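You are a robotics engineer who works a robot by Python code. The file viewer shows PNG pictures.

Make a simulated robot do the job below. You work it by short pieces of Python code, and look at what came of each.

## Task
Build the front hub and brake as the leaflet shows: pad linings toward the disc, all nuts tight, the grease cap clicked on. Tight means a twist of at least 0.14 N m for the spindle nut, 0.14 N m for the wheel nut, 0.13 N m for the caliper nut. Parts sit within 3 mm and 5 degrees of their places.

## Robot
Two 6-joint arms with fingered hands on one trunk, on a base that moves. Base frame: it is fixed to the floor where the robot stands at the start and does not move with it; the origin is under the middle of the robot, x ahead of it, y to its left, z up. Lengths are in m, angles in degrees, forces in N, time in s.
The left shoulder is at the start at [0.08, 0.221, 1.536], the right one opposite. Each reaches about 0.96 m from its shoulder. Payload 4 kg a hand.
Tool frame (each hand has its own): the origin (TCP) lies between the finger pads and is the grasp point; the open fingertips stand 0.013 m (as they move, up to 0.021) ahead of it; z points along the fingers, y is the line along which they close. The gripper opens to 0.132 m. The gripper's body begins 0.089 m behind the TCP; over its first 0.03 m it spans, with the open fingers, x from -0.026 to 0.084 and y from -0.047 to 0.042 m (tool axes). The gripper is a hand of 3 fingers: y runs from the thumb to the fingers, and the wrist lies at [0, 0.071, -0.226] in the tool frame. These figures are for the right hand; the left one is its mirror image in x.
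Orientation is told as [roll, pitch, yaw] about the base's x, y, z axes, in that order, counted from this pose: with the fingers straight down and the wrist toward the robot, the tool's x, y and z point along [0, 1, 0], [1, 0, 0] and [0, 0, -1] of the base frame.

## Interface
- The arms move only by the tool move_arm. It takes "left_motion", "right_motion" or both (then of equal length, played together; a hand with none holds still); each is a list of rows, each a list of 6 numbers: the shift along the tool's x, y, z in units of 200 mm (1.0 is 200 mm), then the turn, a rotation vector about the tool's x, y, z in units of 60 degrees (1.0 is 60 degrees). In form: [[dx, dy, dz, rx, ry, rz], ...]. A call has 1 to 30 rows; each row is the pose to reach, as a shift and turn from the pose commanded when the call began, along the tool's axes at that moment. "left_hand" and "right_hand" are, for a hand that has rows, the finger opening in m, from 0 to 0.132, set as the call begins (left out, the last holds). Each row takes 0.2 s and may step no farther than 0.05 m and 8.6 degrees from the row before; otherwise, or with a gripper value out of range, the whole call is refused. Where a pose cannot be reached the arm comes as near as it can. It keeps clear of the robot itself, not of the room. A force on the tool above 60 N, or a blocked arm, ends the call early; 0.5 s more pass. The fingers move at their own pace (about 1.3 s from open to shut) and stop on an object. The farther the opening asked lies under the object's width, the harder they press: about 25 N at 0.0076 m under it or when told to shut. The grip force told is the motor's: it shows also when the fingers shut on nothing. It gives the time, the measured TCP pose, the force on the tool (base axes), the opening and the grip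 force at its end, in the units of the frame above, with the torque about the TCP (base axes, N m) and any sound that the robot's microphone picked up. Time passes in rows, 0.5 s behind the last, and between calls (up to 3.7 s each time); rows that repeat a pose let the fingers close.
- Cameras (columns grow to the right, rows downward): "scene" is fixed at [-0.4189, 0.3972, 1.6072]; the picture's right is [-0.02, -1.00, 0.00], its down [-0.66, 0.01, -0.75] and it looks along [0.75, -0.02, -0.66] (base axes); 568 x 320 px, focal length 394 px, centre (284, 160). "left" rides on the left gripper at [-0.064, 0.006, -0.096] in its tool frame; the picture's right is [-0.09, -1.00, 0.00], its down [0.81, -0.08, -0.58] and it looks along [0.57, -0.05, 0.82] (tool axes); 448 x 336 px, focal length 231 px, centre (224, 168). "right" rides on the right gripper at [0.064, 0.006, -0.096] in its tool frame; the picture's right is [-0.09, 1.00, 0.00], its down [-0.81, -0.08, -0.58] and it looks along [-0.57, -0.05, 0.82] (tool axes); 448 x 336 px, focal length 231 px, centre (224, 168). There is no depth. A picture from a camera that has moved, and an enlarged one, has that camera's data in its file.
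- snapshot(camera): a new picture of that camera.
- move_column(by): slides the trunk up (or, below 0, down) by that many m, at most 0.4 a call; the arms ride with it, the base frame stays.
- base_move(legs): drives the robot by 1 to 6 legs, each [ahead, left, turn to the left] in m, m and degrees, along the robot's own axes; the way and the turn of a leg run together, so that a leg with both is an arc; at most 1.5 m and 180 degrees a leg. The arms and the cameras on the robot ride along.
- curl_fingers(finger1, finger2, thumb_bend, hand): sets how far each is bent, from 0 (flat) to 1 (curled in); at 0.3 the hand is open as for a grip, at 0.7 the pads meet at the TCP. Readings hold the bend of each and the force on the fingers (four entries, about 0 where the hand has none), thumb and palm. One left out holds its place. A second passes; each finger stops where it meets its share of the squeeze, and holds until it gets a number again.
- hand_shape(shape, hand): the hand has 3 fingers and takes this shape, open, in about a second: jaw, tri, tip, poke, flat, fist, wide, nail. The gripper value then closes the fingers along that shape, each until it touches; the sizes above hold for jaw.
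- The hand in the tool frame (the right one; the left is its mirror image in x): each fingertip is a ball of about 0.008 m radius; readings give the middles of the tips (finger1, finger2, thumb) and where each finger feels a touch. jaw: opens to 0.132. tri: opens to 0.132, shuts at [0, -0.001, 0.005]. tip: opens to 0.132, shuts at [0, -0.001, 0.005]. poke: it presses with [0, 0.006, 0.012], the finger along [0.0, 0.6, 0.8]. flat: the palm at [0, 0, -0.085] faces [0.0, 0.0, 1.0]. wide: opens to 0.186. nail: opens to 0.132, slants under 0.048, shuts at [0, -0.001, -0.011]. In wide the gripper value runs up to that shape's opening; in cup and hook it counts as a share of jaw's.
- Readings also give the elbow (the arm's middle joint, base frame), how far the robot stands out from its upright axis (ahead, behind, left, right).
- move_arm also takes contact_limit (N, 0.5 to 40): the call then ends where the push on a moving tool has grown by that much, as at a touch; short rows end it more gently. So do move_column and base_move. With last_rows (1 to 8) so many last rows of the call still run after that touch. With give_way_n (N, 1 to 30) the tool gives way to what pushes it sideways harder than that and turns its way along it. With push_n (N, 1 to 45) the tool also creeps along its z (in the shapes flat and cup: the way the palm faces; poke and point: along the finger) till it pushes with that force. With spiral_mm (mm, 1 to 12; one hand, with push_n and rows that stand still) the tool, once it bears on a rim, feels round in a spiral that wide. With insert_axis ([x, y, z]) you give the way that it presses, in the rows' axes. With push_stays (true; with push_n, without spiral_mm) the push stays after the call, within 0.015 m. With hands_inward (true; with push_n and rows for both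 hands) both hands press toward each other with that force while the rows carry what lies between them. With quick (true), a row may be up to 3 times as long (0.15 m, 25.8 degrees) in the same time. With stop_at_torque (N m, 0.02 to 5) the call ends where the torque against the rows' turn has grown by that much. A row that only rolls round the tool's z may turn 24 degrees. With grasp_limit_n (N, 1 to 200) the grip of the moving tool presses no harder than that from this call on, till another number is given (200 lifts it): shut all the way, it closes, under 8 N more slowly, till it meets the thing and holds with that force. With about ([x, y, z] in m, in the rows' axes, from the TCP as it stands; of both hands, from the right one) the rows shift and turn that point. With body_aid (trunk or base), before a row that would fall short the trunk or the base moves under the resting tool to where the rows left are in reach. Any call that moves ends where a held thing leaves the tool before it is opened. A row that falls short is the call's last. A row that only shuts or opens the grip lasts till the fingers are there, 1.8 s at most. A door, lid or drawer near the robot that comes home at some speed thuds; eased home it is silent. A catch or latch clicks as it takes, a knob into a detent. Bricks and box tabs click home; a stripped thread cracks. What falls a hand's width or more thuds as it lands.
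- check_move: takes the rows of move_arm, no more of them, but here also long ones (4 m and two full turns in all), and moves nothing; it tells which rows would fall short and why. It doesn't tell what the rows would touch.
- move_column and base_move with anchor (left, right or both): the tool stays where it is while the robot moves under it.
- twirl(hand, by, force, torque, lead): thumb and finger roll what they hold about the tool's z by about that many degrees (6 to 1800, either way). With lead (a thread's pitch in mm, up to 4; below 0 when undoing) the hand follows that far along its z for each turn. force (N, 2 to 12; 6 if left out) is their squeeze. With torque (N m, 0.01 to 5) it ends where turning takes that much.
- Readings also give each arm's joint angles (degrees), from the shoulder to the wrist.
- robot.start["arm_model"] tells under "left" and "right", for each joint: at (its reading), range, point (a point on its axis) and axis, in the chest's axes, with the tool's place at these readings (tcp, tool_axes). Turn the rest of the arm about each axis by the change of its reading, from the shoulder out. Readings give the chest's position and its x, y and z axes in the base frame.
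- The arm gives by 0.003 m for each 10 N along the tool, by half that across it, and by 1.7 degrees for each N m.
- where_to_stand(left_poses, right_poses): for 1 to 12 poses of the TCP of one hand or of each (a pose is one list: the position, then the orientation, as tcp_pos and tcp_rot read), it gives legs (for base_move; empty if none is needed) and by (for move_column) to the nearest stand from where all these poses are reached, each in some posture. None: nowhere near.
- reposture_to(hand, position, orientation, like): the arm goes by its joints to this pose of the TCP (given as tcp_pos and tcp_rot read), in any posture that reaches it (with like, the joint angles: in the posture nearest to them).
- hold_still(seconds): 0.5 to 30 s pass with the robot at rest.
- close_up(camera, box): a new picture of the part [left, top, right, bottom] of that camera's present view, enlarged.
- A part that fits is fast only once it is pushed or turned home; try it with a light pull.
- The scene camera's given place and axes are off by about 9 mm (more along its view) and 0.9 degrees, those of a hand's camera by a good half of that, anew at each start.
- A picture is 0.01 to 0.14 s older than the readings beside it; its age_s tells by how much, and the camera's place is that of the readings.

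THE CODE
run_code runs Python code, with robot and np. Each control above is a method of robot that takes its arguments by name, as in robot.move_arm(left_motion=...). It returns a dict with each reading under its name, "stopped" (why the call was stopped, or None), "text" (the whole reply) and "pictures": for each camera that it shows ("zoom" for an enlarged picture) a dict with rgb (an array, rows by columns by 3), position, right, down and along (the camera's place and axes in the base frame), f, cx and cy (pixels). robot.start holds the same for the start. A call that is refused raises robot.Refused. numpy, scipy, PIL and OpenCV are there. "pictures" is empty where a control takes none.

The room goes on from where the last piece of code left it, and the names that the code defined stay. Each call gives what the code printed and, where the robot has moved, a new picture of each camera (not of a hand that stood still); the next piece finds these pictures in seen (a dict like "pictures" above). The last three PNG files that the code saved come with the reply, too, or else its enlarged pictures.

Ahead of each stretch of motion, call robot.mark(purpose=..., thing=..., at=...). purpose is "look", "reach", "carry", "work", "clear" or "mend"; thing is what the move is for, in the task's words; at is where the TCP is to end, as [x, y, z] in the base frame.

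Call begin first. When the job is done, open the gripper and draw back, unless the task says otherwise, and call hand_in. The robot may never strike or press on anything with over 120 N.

Request:
begin()

```text
The code runs in /workdir/runs/start0.
time: 0.0
left_tcp_pos: [0.7281, 0.2208, 1.0049]
left_tcp_rot: [0.0, -28.7, 0.1]
left_force: [-0.7, -0.8, 0.8]
left_ft_torque: [-0.01, -0.01, 0.0]
left_opening: 0.132
left_grip_force: 0.1
left_shape: jaw
left_bend: [0.3, 0.3, 0.3]
left_finger forces: [0.0, 0.1, 0.1, 0.0, 0.1, 0.1]
left_fingertips: [[-0.0115, 0.0741, 0.0053], [0.0122, 0.0744, 0.0049], [-0.0003, -0.0751, 0.0033]]
left_joint angles: [0.0, 36.6, 0.0, 56.8, 0.0, -104.6, 0.0]
left_elbow: [0.3349, 0.2208, 1.2588]
right_tcp_pos: [0.6536, -0.196, 0.9858]
right_tcp_rot: [0.1, 0.1, 0.1]
right_force: [-0.2, -0.7, 0.4]
right_ft_torque: [0.02, 0.01, 0.02]
right_opening: 0.132
right_grip_force: 0.0
right_shape: jaw
right_bend: [0.3, 0.3, 0.3]
right_finger forces: [0.0, 0.0, 0.1, 0.0, 0.1, 0.1]
right_fingertips: [[0.0122, 0.0745, 0.0045], [-0.0122, 0.0738, 0.0049], [-0.0004, -0.0749, 0.0042]]
right_joint angles: [-2.2, 51.6, 0.0, 24.6, 1.5, -116.0, 2.3]
right_elbow: [0.3944, -0.2066, 1.3327]
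trunk travel left (down, up): [-0.788, 0.052]
robot x, y, heading: [-0.0, -0.0018, 0.2]
stands out: [0.807, 0.29, 0.293, 0.295]
chest position: [0.0062, -0.0001, 1.5358]
chest axes: [[1.0, 0.0, -0.0038], [0.0, 1.0, -0.0001], [0.0038, 0.0001, 1.0]]
at 0 s; pictures: scene, right, left
```

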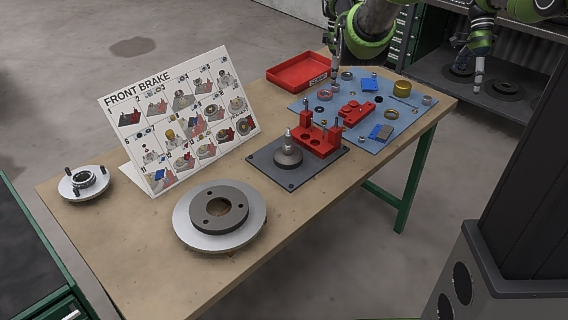

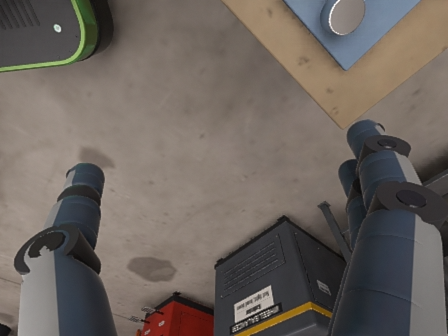

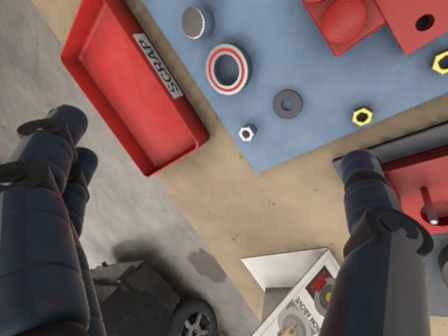

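```python
from PIL import Image
import json
for k,v in robot.start.items():
    if k not in ('pictures','text'): print(k, v)
for k,p in robot.start['pictures'].items():
    print(k,{a:b for a,b in p.items() if a!='rgb'})
r=robot.close_up(camera='scene',box=[90,35,270,205])
print(r['text'])
print(r['pictures']['zoom']['rgb'].shape)
r=robot.close_up(camera='scene',box=[260,45,460,165])
r=robot.close_up(camera='scene',box=[240,100,360,200])
```

```text
stopped None
time 0.0
left_tcp_pos [0.7281, 0.2208, 1.0049]
left_tcp_rot [0.0, -28.7, 0.1]
left_force [-0.7, -0.8, 0.8]
left_ft_torque [-0.01, -0.01, 0.0]
left_opening 0.132
left_grip_force 0.1
left_shape jaw
left_bend [0.3, 0.3, 0.3]
left_finger forces [0.0, 0.1, 0.1, 0.0, 0.1, 0.1]
left_fingertips [[-0.0115, 0.0741, 0.0053], [0.0122, 0.0744, 0.0049], [-0.0003, -0.0751, 0.0033]]
left_joint angles [0.0, 36.6, 0.0, 56.8, 0.0, -104.6, 0.0]
left_elbow [0.3349, 0.2208, 1.2588]
right_tcp_pos [0.6536, -0.196, 0.9858]
right_tcp_rot [0.1, 0.1, 0.1]
right_force [-0.2, -0.7, 0.4]
right_ft_torque [0.02, 0.01, 0.02]
right_opening 0.132
right_grip_force 0.0
right_shape jaw
right_bend [0.3, 0.3, 0.3]
right_finger forces [0.0, 0.0, 0.1, 0.0, 0.1, 0.1]
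right_fingertips [[0.0122, 0.0745, 0.0045], [-0.0122, 0.0738, 0.0049], [-0.0004, -0.0749, 0.0042]]
right_joint angles [-2.2, 51.6, 0.0, 24.6, 1.5, -116.0, 2.3]
right_elbow [0.3944, -0.2066, 1.3327]
trunk travel left (down, up) [-0.788, 0.052]
robot x, y, heading [-0.0, -0.0018, 0.2]
stands out [0.807, 0.29, 0.293, 0.295]
chest position [0.0062, -0.0001, 1.5358]
chest axes [[1.0, 0.0, -0.0038], [0.0, 1.0, -0.0001], [0.0038, 0.0001, 1.0]]
arm_model {'left': {'at': [0.0, 36.61, 0.0, 56.78, 0.0, -104.58, 0.01], 'range': [[-107.0, 107.0], [-66.0, 124.0], [0.0, 0.0], [2.0, 147.0], [-164.0, 164.0], [-115.0, 115.0], [-172.0, 172.0]], 'point': [[0.0737, 0.2207, 0.1041], [0.0741, 0.2207, 0.0004], [0.1415, 0.2207, -0.0896], [0.3292, 0.2207, -0.277], [0.4408, 0.2207, -0.308], [0.673, 0.2207, -0.2933], [0.6596, 0.2207, -0.3621]], 'axis': [[-0.0038, -0.0001, 1.0], [0.0, -1.0, -0.0001], [0.0, 0.0, 0.0], [0.0, -1.0, -0.0001], [-0.998, 0.0, -0.0629], [0.0, -1.0, -0.0001], [0.1904, -0.0001, 0.9817]], 'slides': [False, False, False, False, False, False, False], 'tcp': [0.7206, 0.2208, -0.5249], 'tool_axes': [[-0.0001, 1.0, 0.0001], [0.8744, 0.0001, 0.4852], [0.4852, 0.0002, -0.8744]]}, 'right': {'at': [-2.17, 51.55, 0.0, 24.56, 1.55, -115.96, 2.35], 'range': [[-107.0, 107.0], [-66.0, 124.0], [0.0, 0.0], [2.0, 147.0], [-164.0, 164.0], [-115.0, 115.0], [-172.0, 172.0]], 'point': [[0.0737, -0.221, 0.104], [0.0741, -0.221, 0.0004], [0.1624, -0.2176, -0.0692], [0.3919, -0.2089, -0.2018], [0.4892, -0.2052, -0.2646], [0.715, -0.1966, -0.3195], [0.6704, -0.1966, -0.3734]], 'axis': [[0.0038, 0.0001, -1.0], [0.0379, -0.9993, 0.0001], [0.0, 0.0, 0.0], [0.0379, -0.9993, 0.0001], [0.971, 0.0369, -0.2363], [0.0316, -0.9992, -0.0262], [-0.6381, 0.0, -0.7699]], 'slides': [False, False, False, False, False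, False, False], 'tcp': [0.6457, -0.1966, -0.5456], 'tool_axes': [[0.0, 1.0, 0.0], [1.0, 0.0, 0.0061], [0.0061, 0.0, -1.0]]}}
scene {'position': array([-0.4189,  0.3972,  1.6072]), 'right': array([-0.0227, -0.9997,  0.    ]), 'down': array([-0.6575,  0.0149, -0.7533]), 'along': array([ 0.7531, -0.0171, -0.6577]), 'f': 393.8, 'cx': 284.0, 'cy': 160.0, 'age_s': 0.093}
right {'position': array([ 0.6596, -0.1329,  1.0824]), 'right': array([ 9.956e-01, -9.350e-02, -4.000e-04]), 'down': array([-0.0762, -0.8145,  0.5752]), 'along': array([-0.0541, -0.5727, -0.818 ]), 'f': 231.4, 'cx': 224.0, 'cy': 168.0, 'age_s': 0.041}
left {'position': array([0.6877, 0.1571, 1.0935]), 'right': array([-0.8742, -0.0917, -0.4767]), 'down': array([-0.3412,  0.8146,  0.469 ]), 'along': array([ 0.3453,  0.5727, -0.7435]), 'f': 231.4, 'cx': 224.0, 'cy': 168.0, 'age_s': 0.044}
1.88 times; it has an f, cx and cy of its own
(320, 568, 3)
at 0 s; pictures: 002_zoom.png, 003_zoom.png, 004_zoom.png
```

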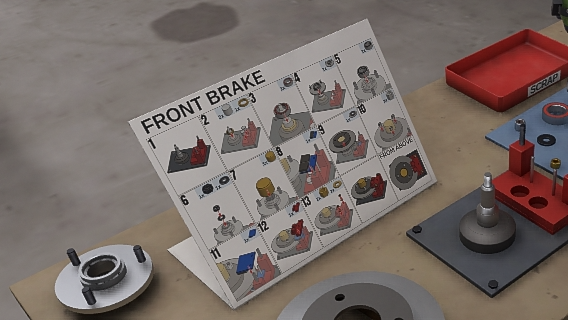

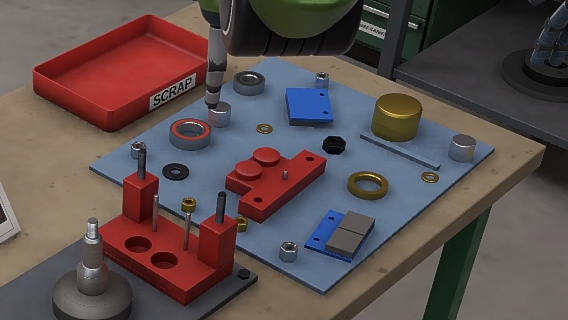

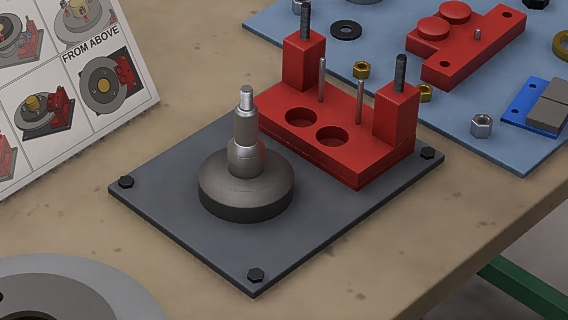

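```python
import cv2
def zoom(cam,cx,cy,z=6.0):
    W,H=(568,320) if cam=='scene' else (448,336)
    w,h=W/z,H/z
    l=min(max(cx-w/2,0),W-w);t=min(max(cy-h/2,0),H-h)
    r=robot.close_up(camera=cam,box=[l,t,l+w,t+h])
    return r['pictures']['zoom']
def save(im,name,s=1):
    if isinstance(im,dict): im=im['rgb']
    if s!=1: im=cv2.resize(im,None,fx=s,fy=s,interpolation=cv2.INTER_CUBIC)
    Image.fromarray(im).save(name)
def mosaic(cam,box,z=6.0):
    # returns a pic dict covering box at zoom z
    l,t,r_,b=box
    W,H=(568,320) if cam=='scene' else (448,336)
    base=robot.snapshot(camera=cam)['pictures'][cam]
    f=base['f']*z; cx=(base['cx']-l)*z; cy=(base['cy']-t)*z
    OW,OH=int((r_-l)*z),int((b-t)*z)
    out=np.zeros((OH,OW,3),np.float32); wt=np.zeros((OH,OW,1),np.float32)
    w,h=W/z,H/z
    nx=max(1,int(np.ceil((r_-l-4)/(w-4)))); ny=max(1,int(np.ceil((b-t-4)/(h-4))))
    for y in (np.linspace(t+h/2,b-h/2,ny) if ny>1 else [(t+b)/2]):
        for x in (np.linspace(l+w/2,r_-w/2,nx) if nx>1 else [(l+r_)/2]):
            p=zoom(cam,x,y,z)
            s=f/p['f']
            Rp=np.array([p['right'],p['down'],p['along']]);Rb=np.array([base['right'],base['down'],base['along']])
            Kp=np.array([[p['f'],0,p['cx']-0.5],[0,p['f'],p['cy']-0.5],[0,0,1]]);Kb=np.array([[f,0,cx-0.5],[0,f,cy-0.5],[0,0,1]])
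            Hm=Kb@Rb@np.linalg.inv(Rp)@np.linalg.inv(Kp)
            m=np.zeros((H,W),np.float32);m[2:-2,2:-2]=1
            wi=cv2.warpPerspective(p['rgb'].astype(np.float32),Hm,(OW,OH),flags=cv2.INTER_CUBIC,borderMode=cv2.BORDER_REPLICATE)
            wm=cv2.warpPerspective(m,Hm,(OW,OH))[...,None]
            out+=wi*wm;wt+=wm
    out=np.clip(out/np.maximum(wt,1e-6),0,255).astype(np.uint8)
    d=dict(base);d.update(rgb=out,f=f,cx=cx,cy=cy)
    return d
p=zoom('scene',150,120)
print({a:b for a,b in p.items() if a!='rgb'})
L=mosaic('scene',[90,40,270,205])
save(L,'leaf.png',1.4)
```

```text
{'position': array([-0.4189,  0.3972,  1.6072]), 'right': array([-0.0227, -0.9997,  0.    ]), 'down': array([-0.6575,  0.0149, -0.7533]), 'along': array([ 0.7531, -0.0171, -0.6577]), 'f': 2359.8, 'cx': 1087.0, 'cy': 399.7, 'age_s': 0.093}
at 0 s; pictures: leaf.png
```

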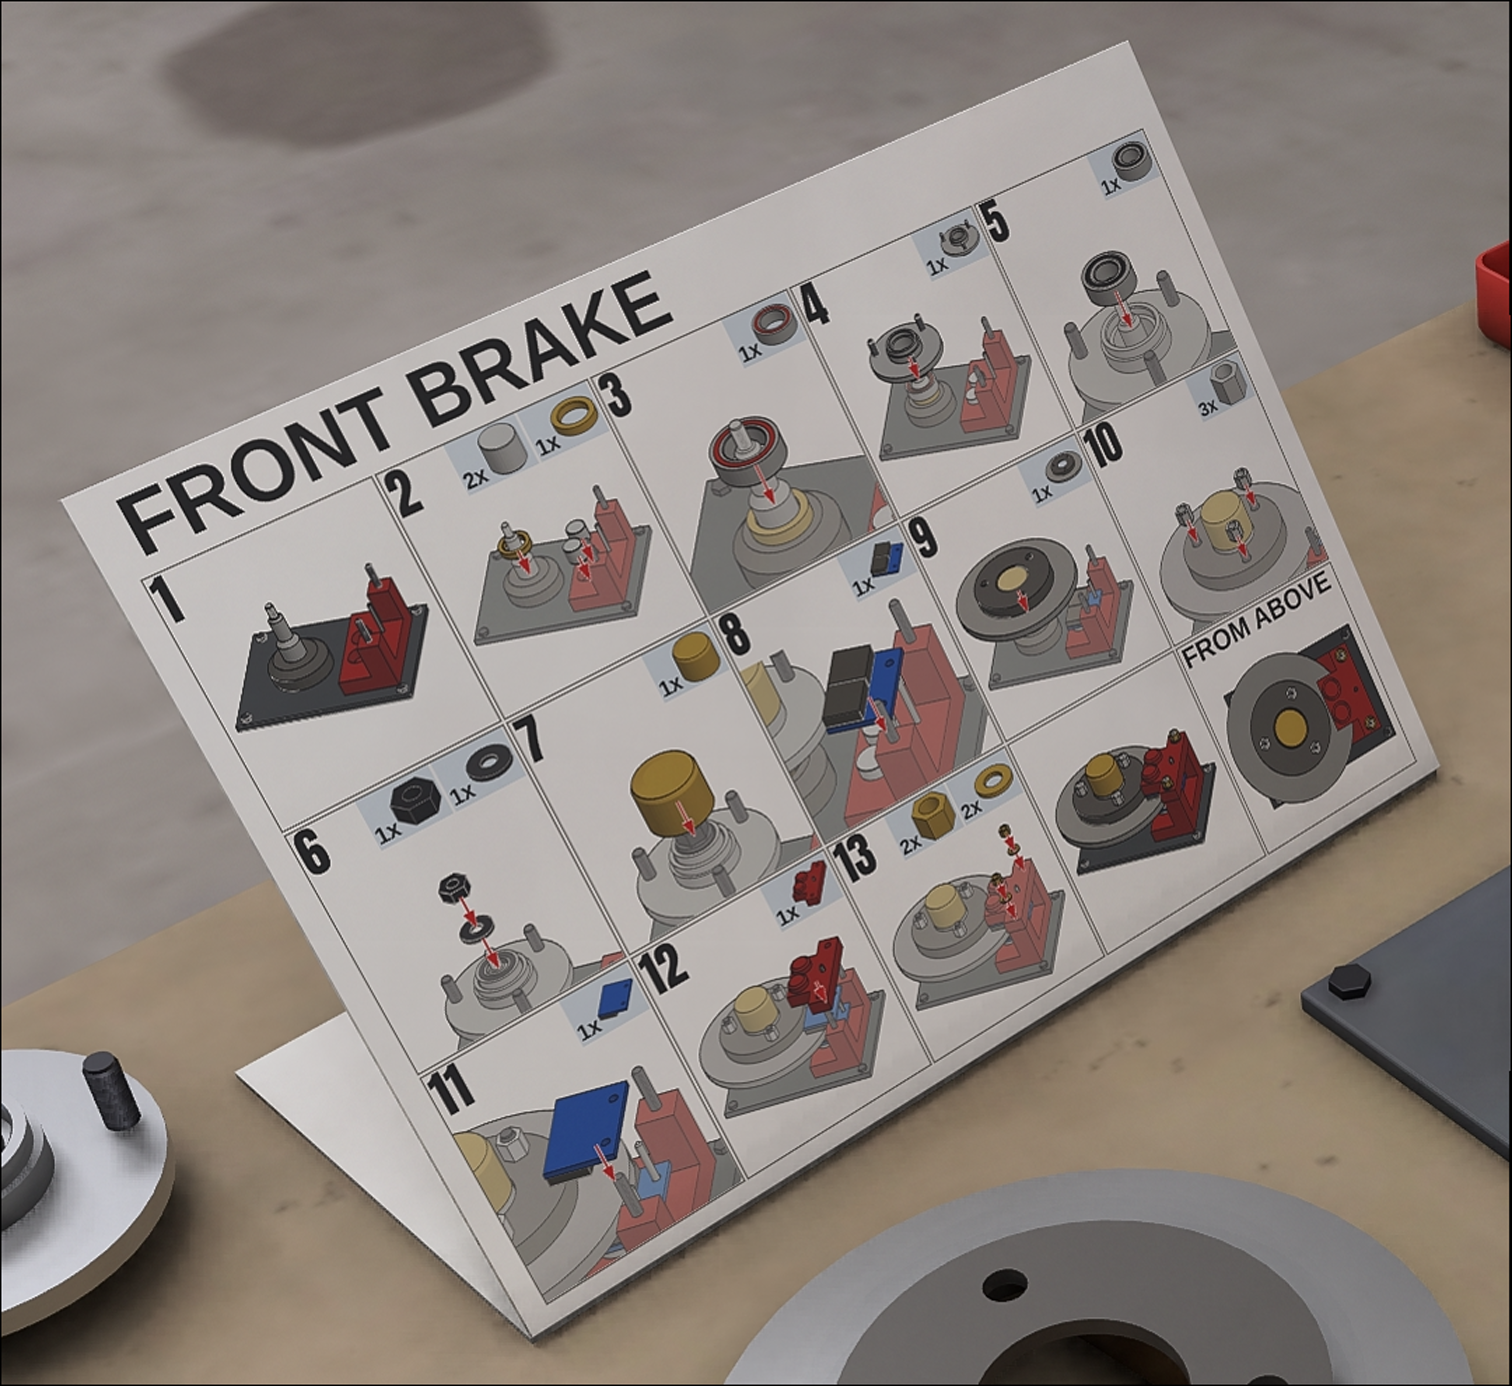

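```python
src=np.float32([[62,500],[1129,41],[1438,770],[533,1337]])/1.4
dst=np.float32([[0,0],[1900,0],[1900,1340],[0,1340]])
Hm=cv2.getPerspectiveTransform(src,dst)
save(cv2.warpPerspective(L['rgb'],Hm,(1900,1340),flags=cv2.INTER_CUBIC),'leafr.png')
M=mosaic('scene',[240,55,450,200])
save(M,'mat.png',1.4)
D=mosaic('scene',[50,150,280,265])
save(D,'disc.png',1.2)
```

```text
at 0 s; pictures: leafr.png, mat.png, disc.png
```

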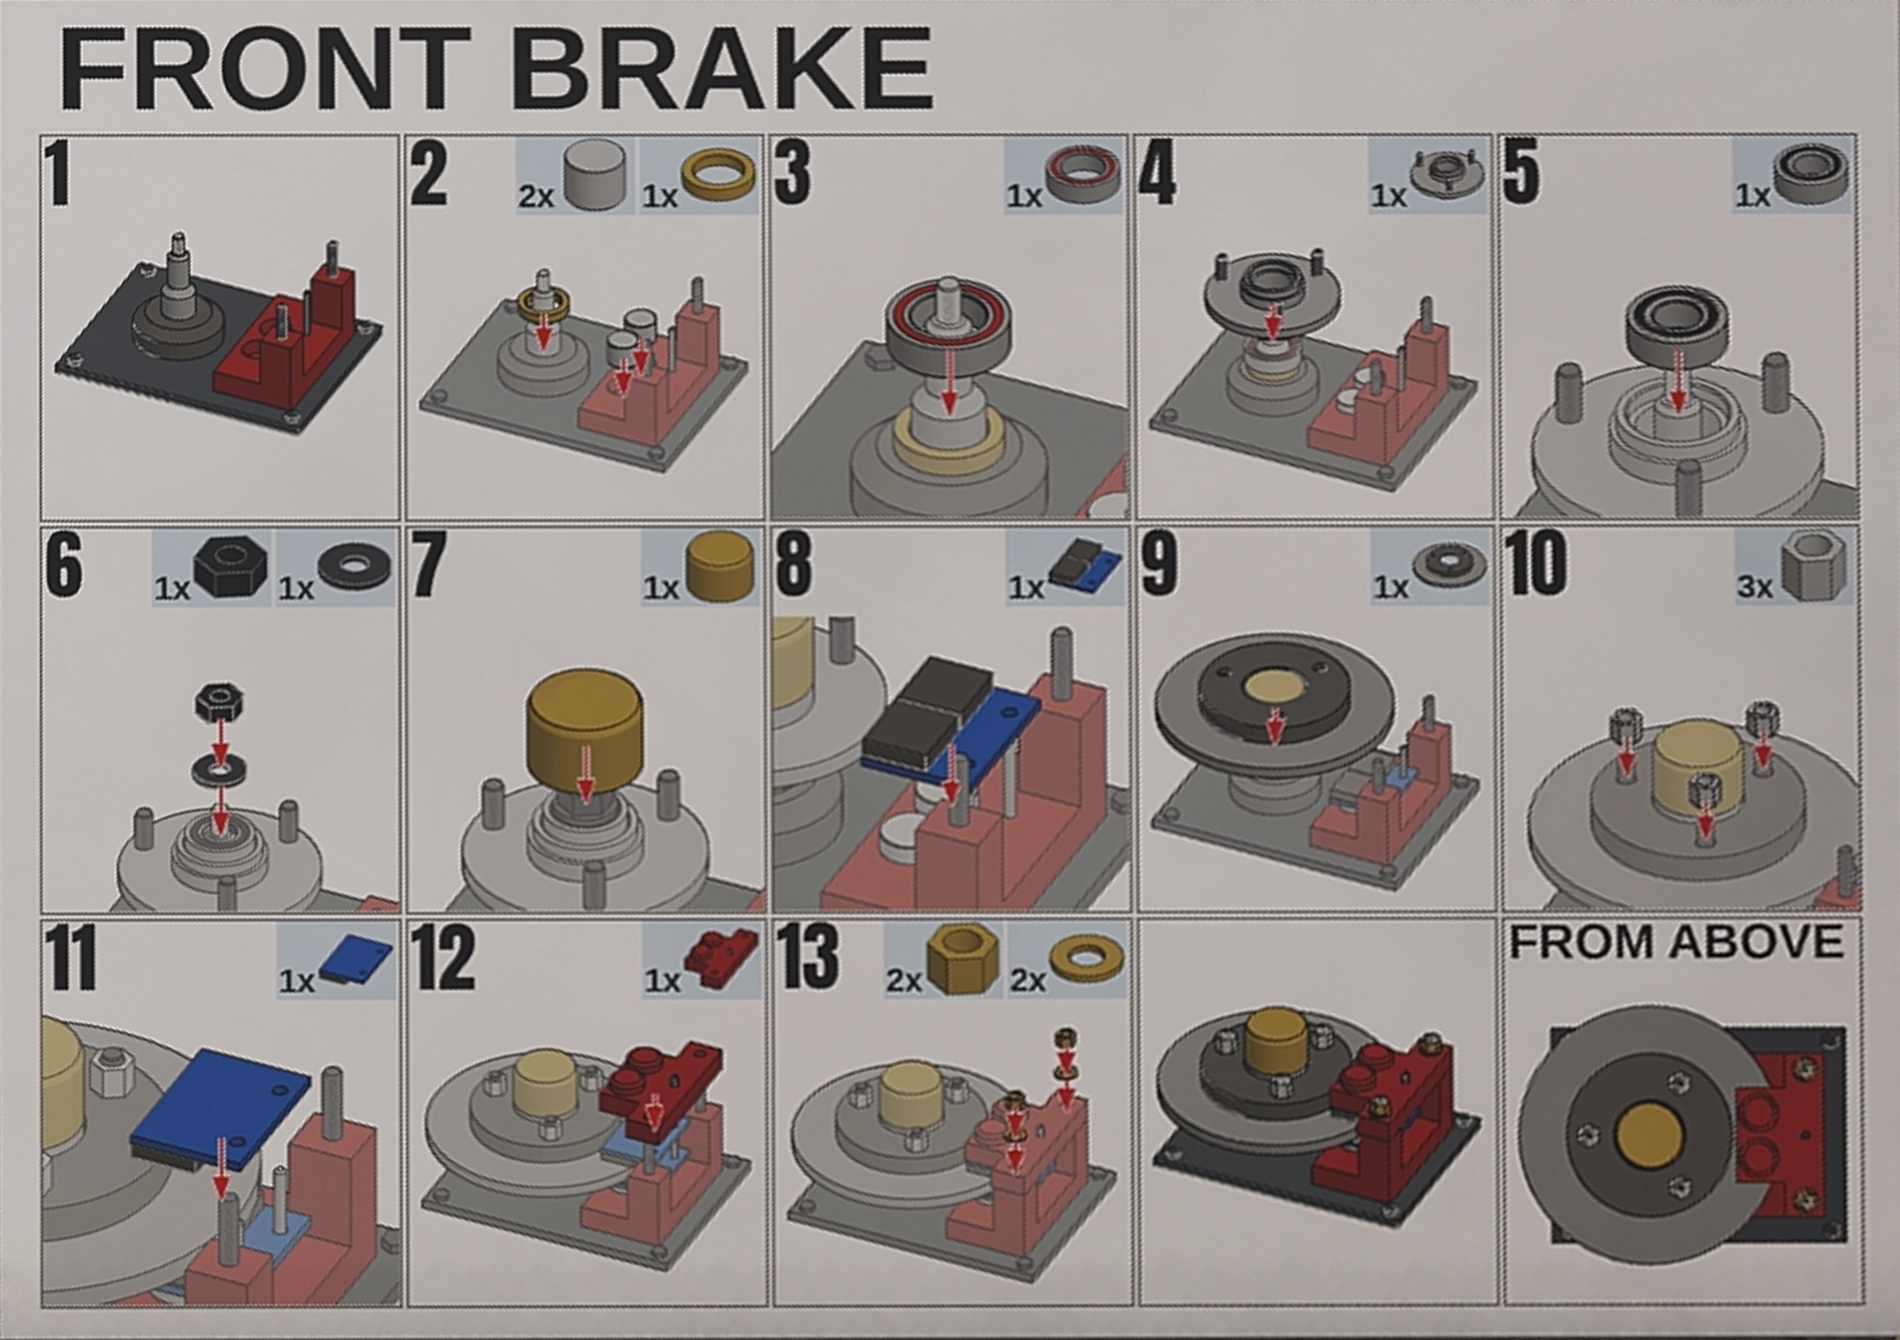

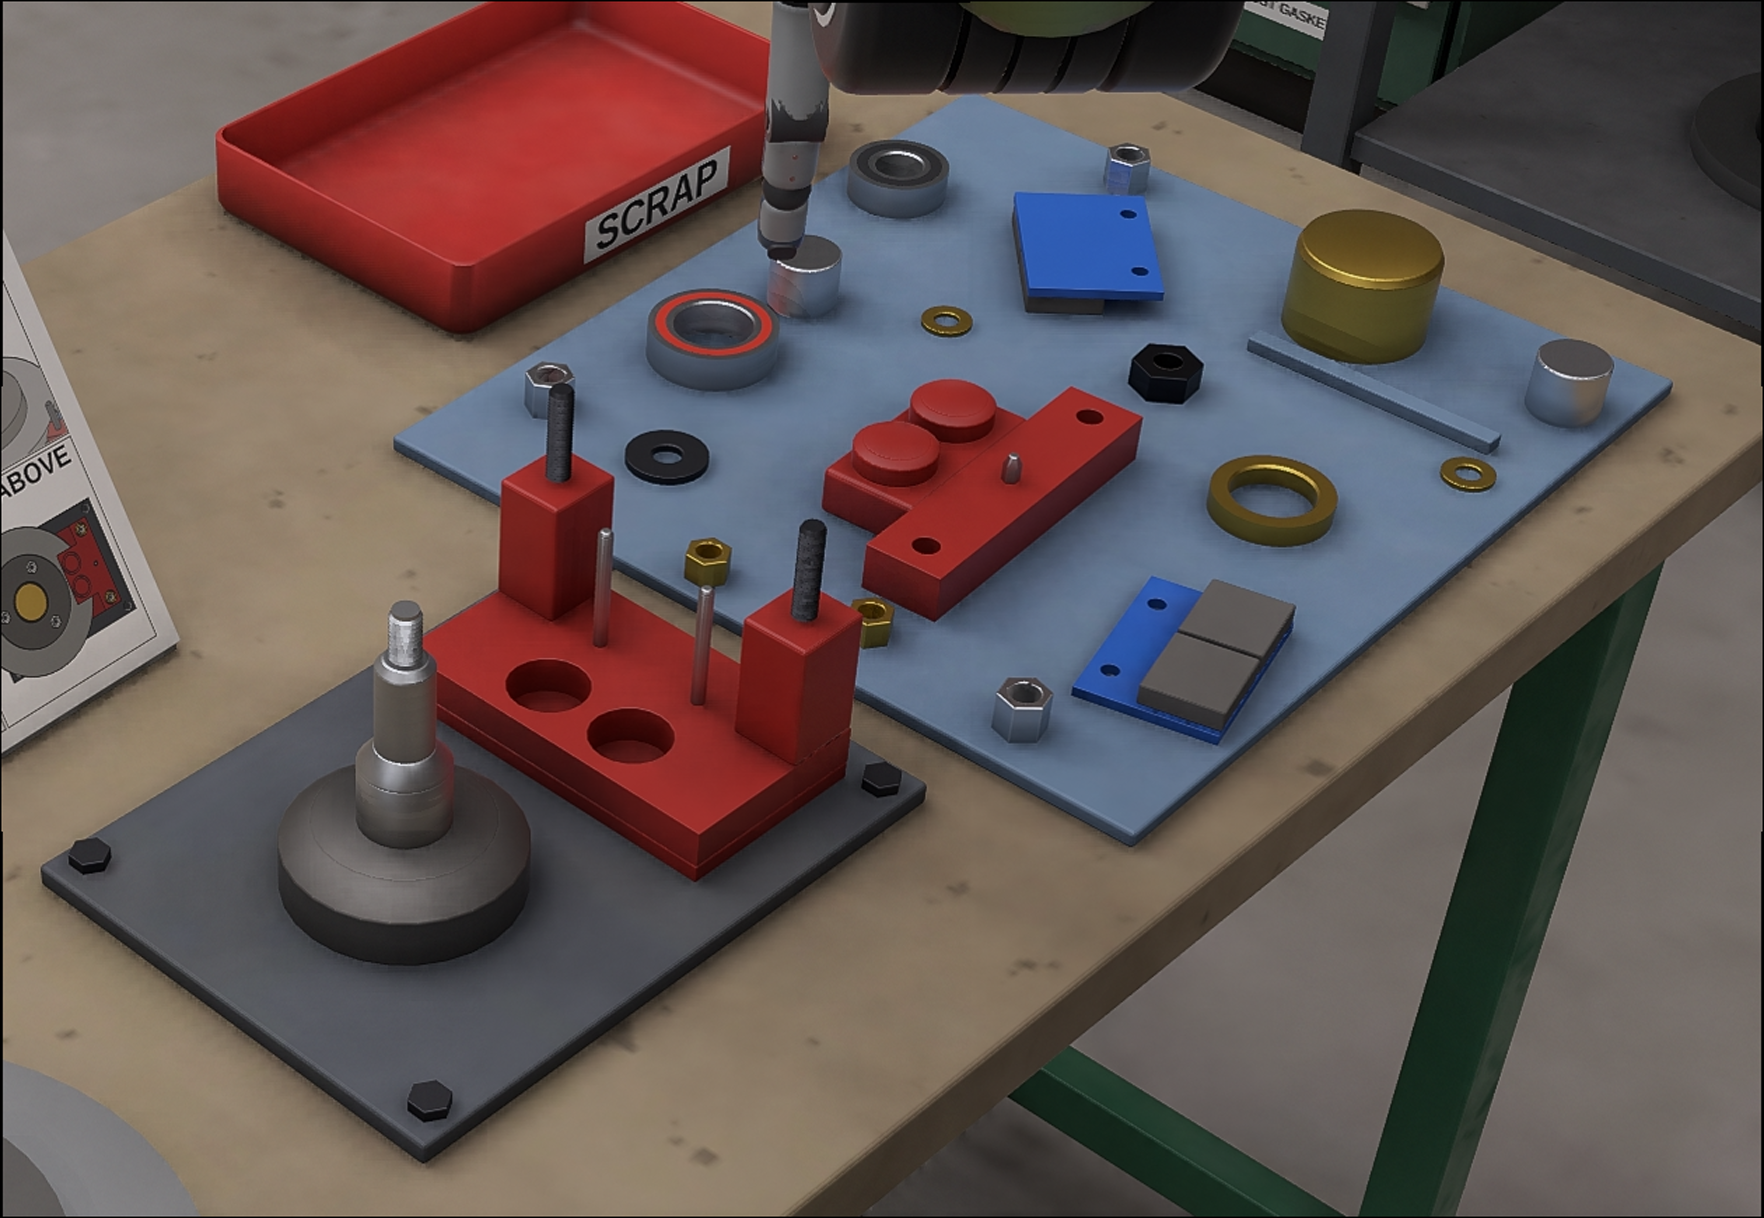

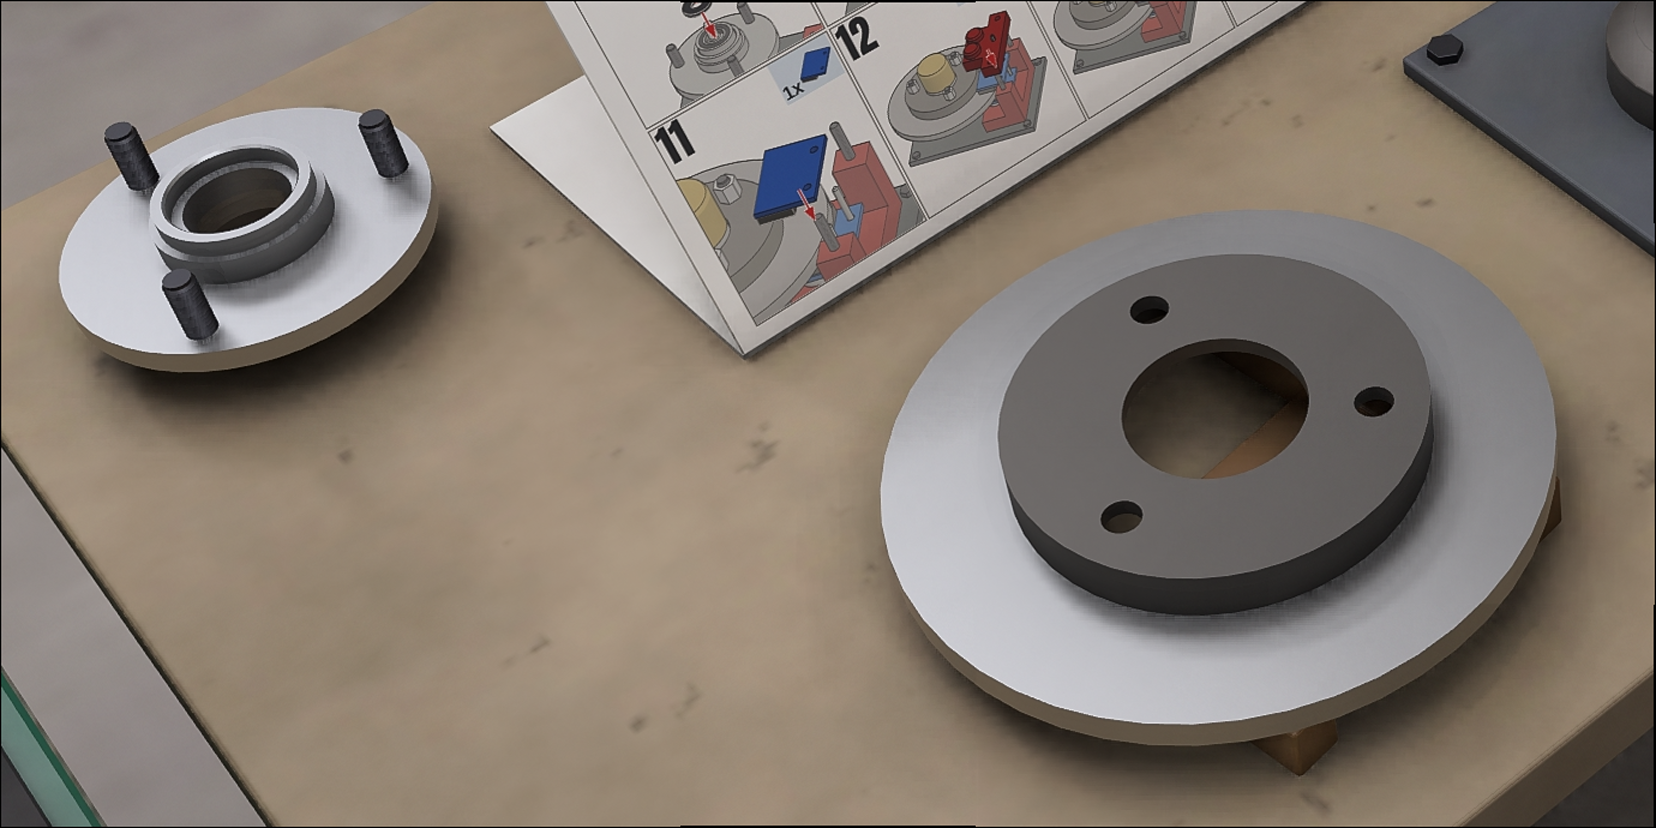

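```python
L0=mosaic('left',[0,0,448,336],4)
save(L0,'l0.png')
R0=mosaic('right',[200,0,448,150],4)
save(R0,'r0.png')
S0=mosaic('scene',[0,0,568,320],3)
save(S0,'s0.png')
```

```text
at 0 s; pictures: l0.png, r0.png, s0.png
```

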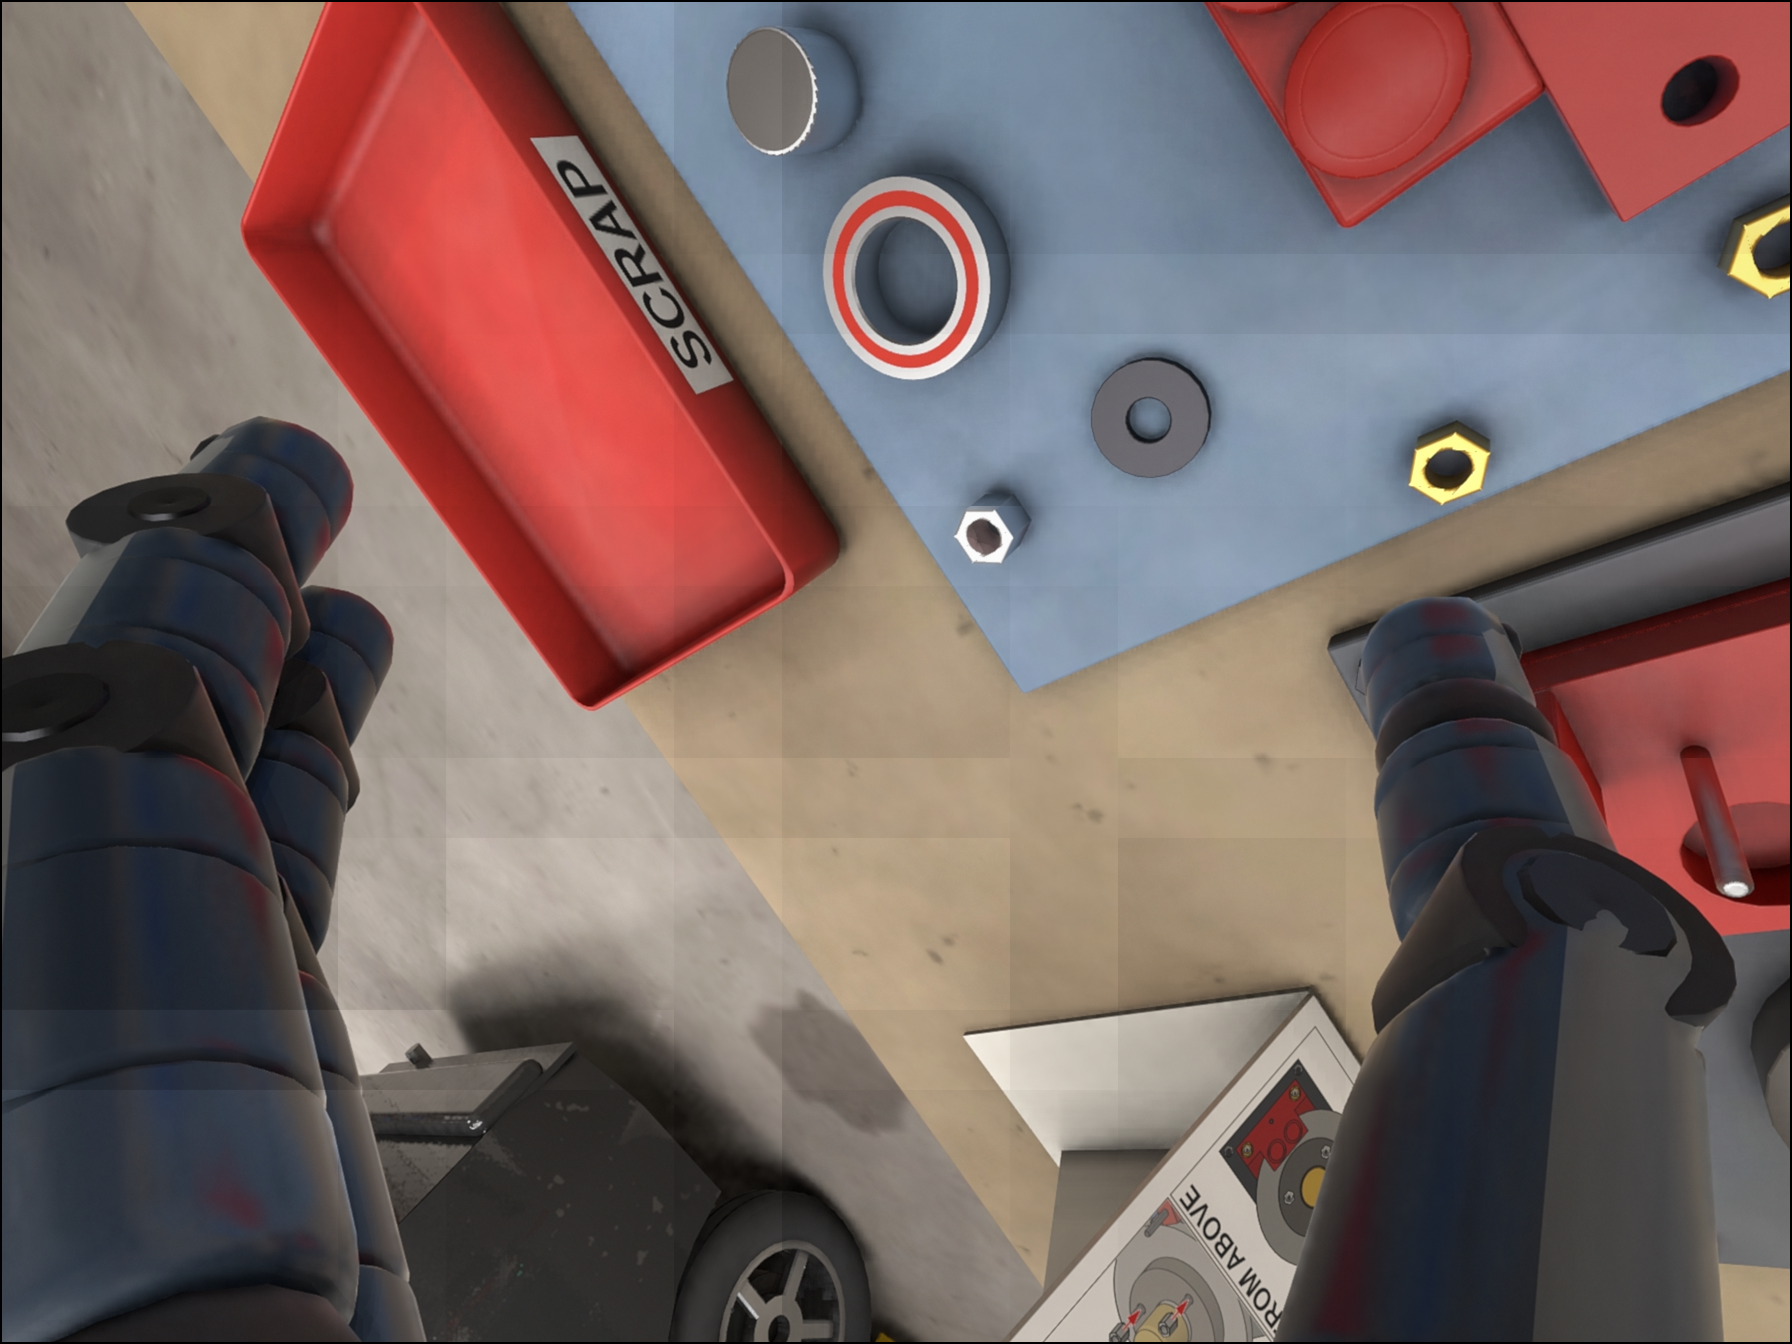

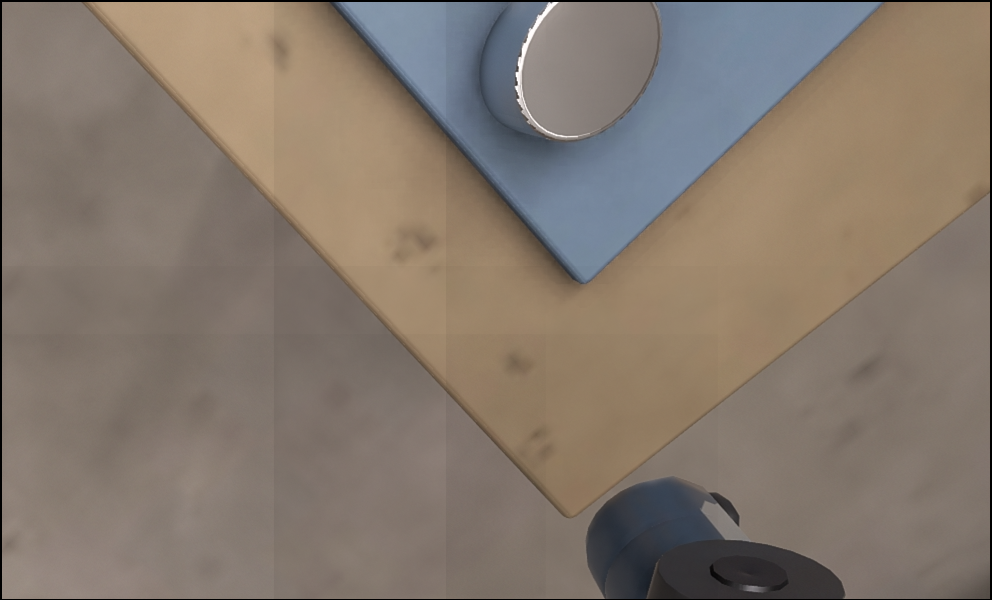

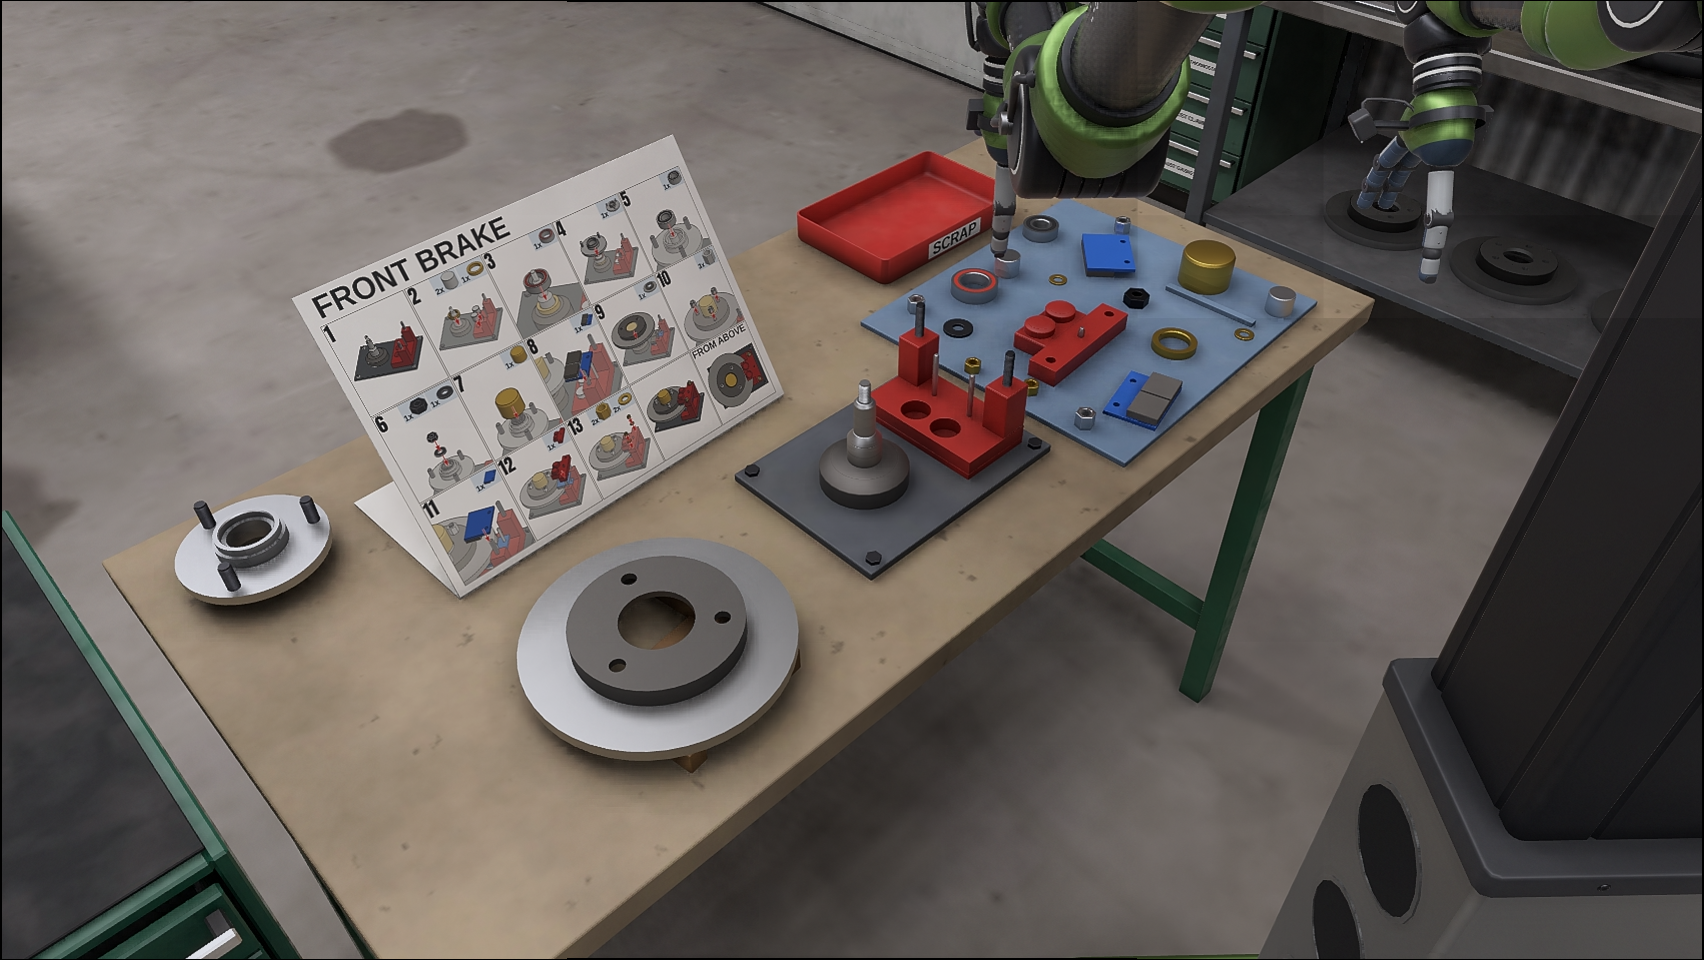

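```python
from scipy.spatial.transform import Rotation as Rot
from scipy.optimize import least_squares
np.set_printoptions(precision=4,suppress=True,linewidth=160)
def ray(p,u,v):
    d=np.array(p['right'])*(u-p['cx'])/p['f']+np.array(p['down'])*(v-p['cy'])/p['f']+np.array(p['along'])
    return np.array(p['position']),d/np.linalg.norm(d)
def onz(p,u,v,z):
    o,d=ray(p,u,v);return o+d*(z-o[2])/d[2]
def proj(p,X):
    X=np.asarray(X)-np.array(p['position'])
    z=X@np.array(p['along'])
    return np.stack([p['cx']+p['f']*(X@np.array(p['right']))/z,p['cy']+p['f']*(X@np.array(p['down']))/z],-1)
def tri(obs):
    A=np.zeros((3,3));b=np.zeros(3);rs=[]
    for p,u,v in obs:
        o,d=ray(p,u,v);P=np.eye(3)-np.outer(d,d);A+=P;b+=P@o;rs.append((o,P))
    X=np.linalg.solve(A,b)
    return X,[round(float(np.linalg.norm(P@(X-o)))*1000,1) for o,P in rs]
pairs={'matc':((394,440),(1026,691)),'bw':((667,455),(1149,418)),'rb':((713,321),(906,277)),'p1':((805,255),(771,90)),'gn1':((709,550),(1449,467)),'calh':((926,545),(1700,90)),'pin1':((605,532),(1736,888)),'wn1':((550,375),(984,536))}
for k,(a,b) in pairs.items():
    print(k,*tri([(M,a[0]/1.4,a[1]/1.4),(L0,*b)]))
print(tri([(M,1672/1.4,383/1.4),(R0,583,283)]))
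print(tri([(M,1576/1.4,358/1.4),(R0,590,62)]))
print(tri([(S0,1374,300),(R0,570,517)]))
```

```text
matc [0.7632 0.3575 0.8208] [3.6, 3.6]
bw [0.7413 0.2445 0.8283] [1.7, 1.7]
rb [0.8142 0.218  0.8475] [3.0, 3.0]
p1 [0.852  0.1759 0.8585] [1.3, 1.3]
gn1 [0.6648 0.2354 0.8344] [1.1, 1.1]
calh [0.6533 0.1529 0.8442] [1.0, 1.0]
pin1 [0.5902 0.2852 0.8957] [1.9, 1.9]
wn1 [0.7813 0.2908 0.8415] [3.1, 3.1]
(array([ 0.7794, -0.1945,  0.8331]), [4.5, 4.5])
(array([ 0.7632, -0.1441,  0.8548]), [6.0, 6.0])
(array([ 0.7893, -0.2651,  0.8295]), [1.6, 1.6])
at 0 s; pictures: none, as the robot has not moved
```

```python
def ortho(p,x0,x1,y0,y1,z,s=1000,grid=0.05):
    # image up = +x, left = +y
    xs=np.arange(x1,x0,-1/s);ys=np.arange(y1,y0,-1/s)
    X,Y=np.meshgrid(xs,ys,indexing='ij')
    uv=proj(p,np.stack([X,Y,np.full_like(X,z)],-1)).astype(np.float32)-0.5
    im=cv2.remap(p['rgb'],uv[...,0],uv[...,1],cv2.INTER_CUBIC)
    if grid:
        for x in np.arange(np.ceil(x0/grid)*grid,x1,grid):
            r=int(round((x1-x)*s));cv2.line(im,(0,r),(10,r),(255,255,0),1);cv2.putText(im,'%.3f'%x,(12,r+4),0,0.4,(255,255,0),1)
            for y in np.arange(np.ceil(y0/grid)*grid,y1,grid):
                c=int(round((y1-y)*s));cv2.drawMarker(im,(c,r),(255,255,0),cv2.MARKER_CROSS,5,1)
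        for y in np.arange(np.ceil(y0/grid)*grid,y1,grid):
            c=int(round((y1-y)*s));cv2.line(im,(c,0),(c,10),(255,255,0),1);cv2.putText(im,'%.3f'%y,(c-20,22),0,0.4,(255,255,0),1)
    return im
save(ortho(S0,-0.2,1.3,-0.4,1.3,0.825,800,0.1),'top.png')
for n,(u,v) in dict(tc1=(1374,300),tc2=(103,562),te1=(556,958),te2=(374,958),te3=(975,140)).items(): print(n,onz(S0,u,v,0.825))
for n,(u,v,z) in dict(plate1=(42,870,.833),plate2=(425,1148,.833),plate3=(925,788,.833),ring=(1272,488,.836),spbase=(405,825,.86),bn=(1166,360,.838),cap=(1372,245,.865)).items(): print(n,onz(M,u/1.4,v/1.4,z))
print('hub',onz(D,232/1.2,192/1.2,0.875),'disc',onz(D,1215/1.2,408/1.2,0.87))
```

```text
tc1 [ 0.796  -0.2671  0.825 ]
tc2 [0.3764 1.0778 0.825 ]
te1 [-0.0184  0.5918  0.825 ]
te2 [-0.0156  0.7169  0.825 ]
te3 [1.2487 0.1746 0.825 ]
plate1 [0.4768 0.494  0.833 ]
plate2 [0.3354 0.362  0.833 ]
plate3 [0.5155 0.1717 0.833 ]
ring [0.7016 0.0013 0.836 ]
spbase [0.4668 0.3647 0.86  ]
bn [0.7965 0.0258 0.838 ]
cap [ 0.8448 -0.0703  0.865 ]
hub [0.3635 0.9236 0.875 ] disc [0.2512 0.5455 0.87  ]
at 0 s; pictures: top.png
```

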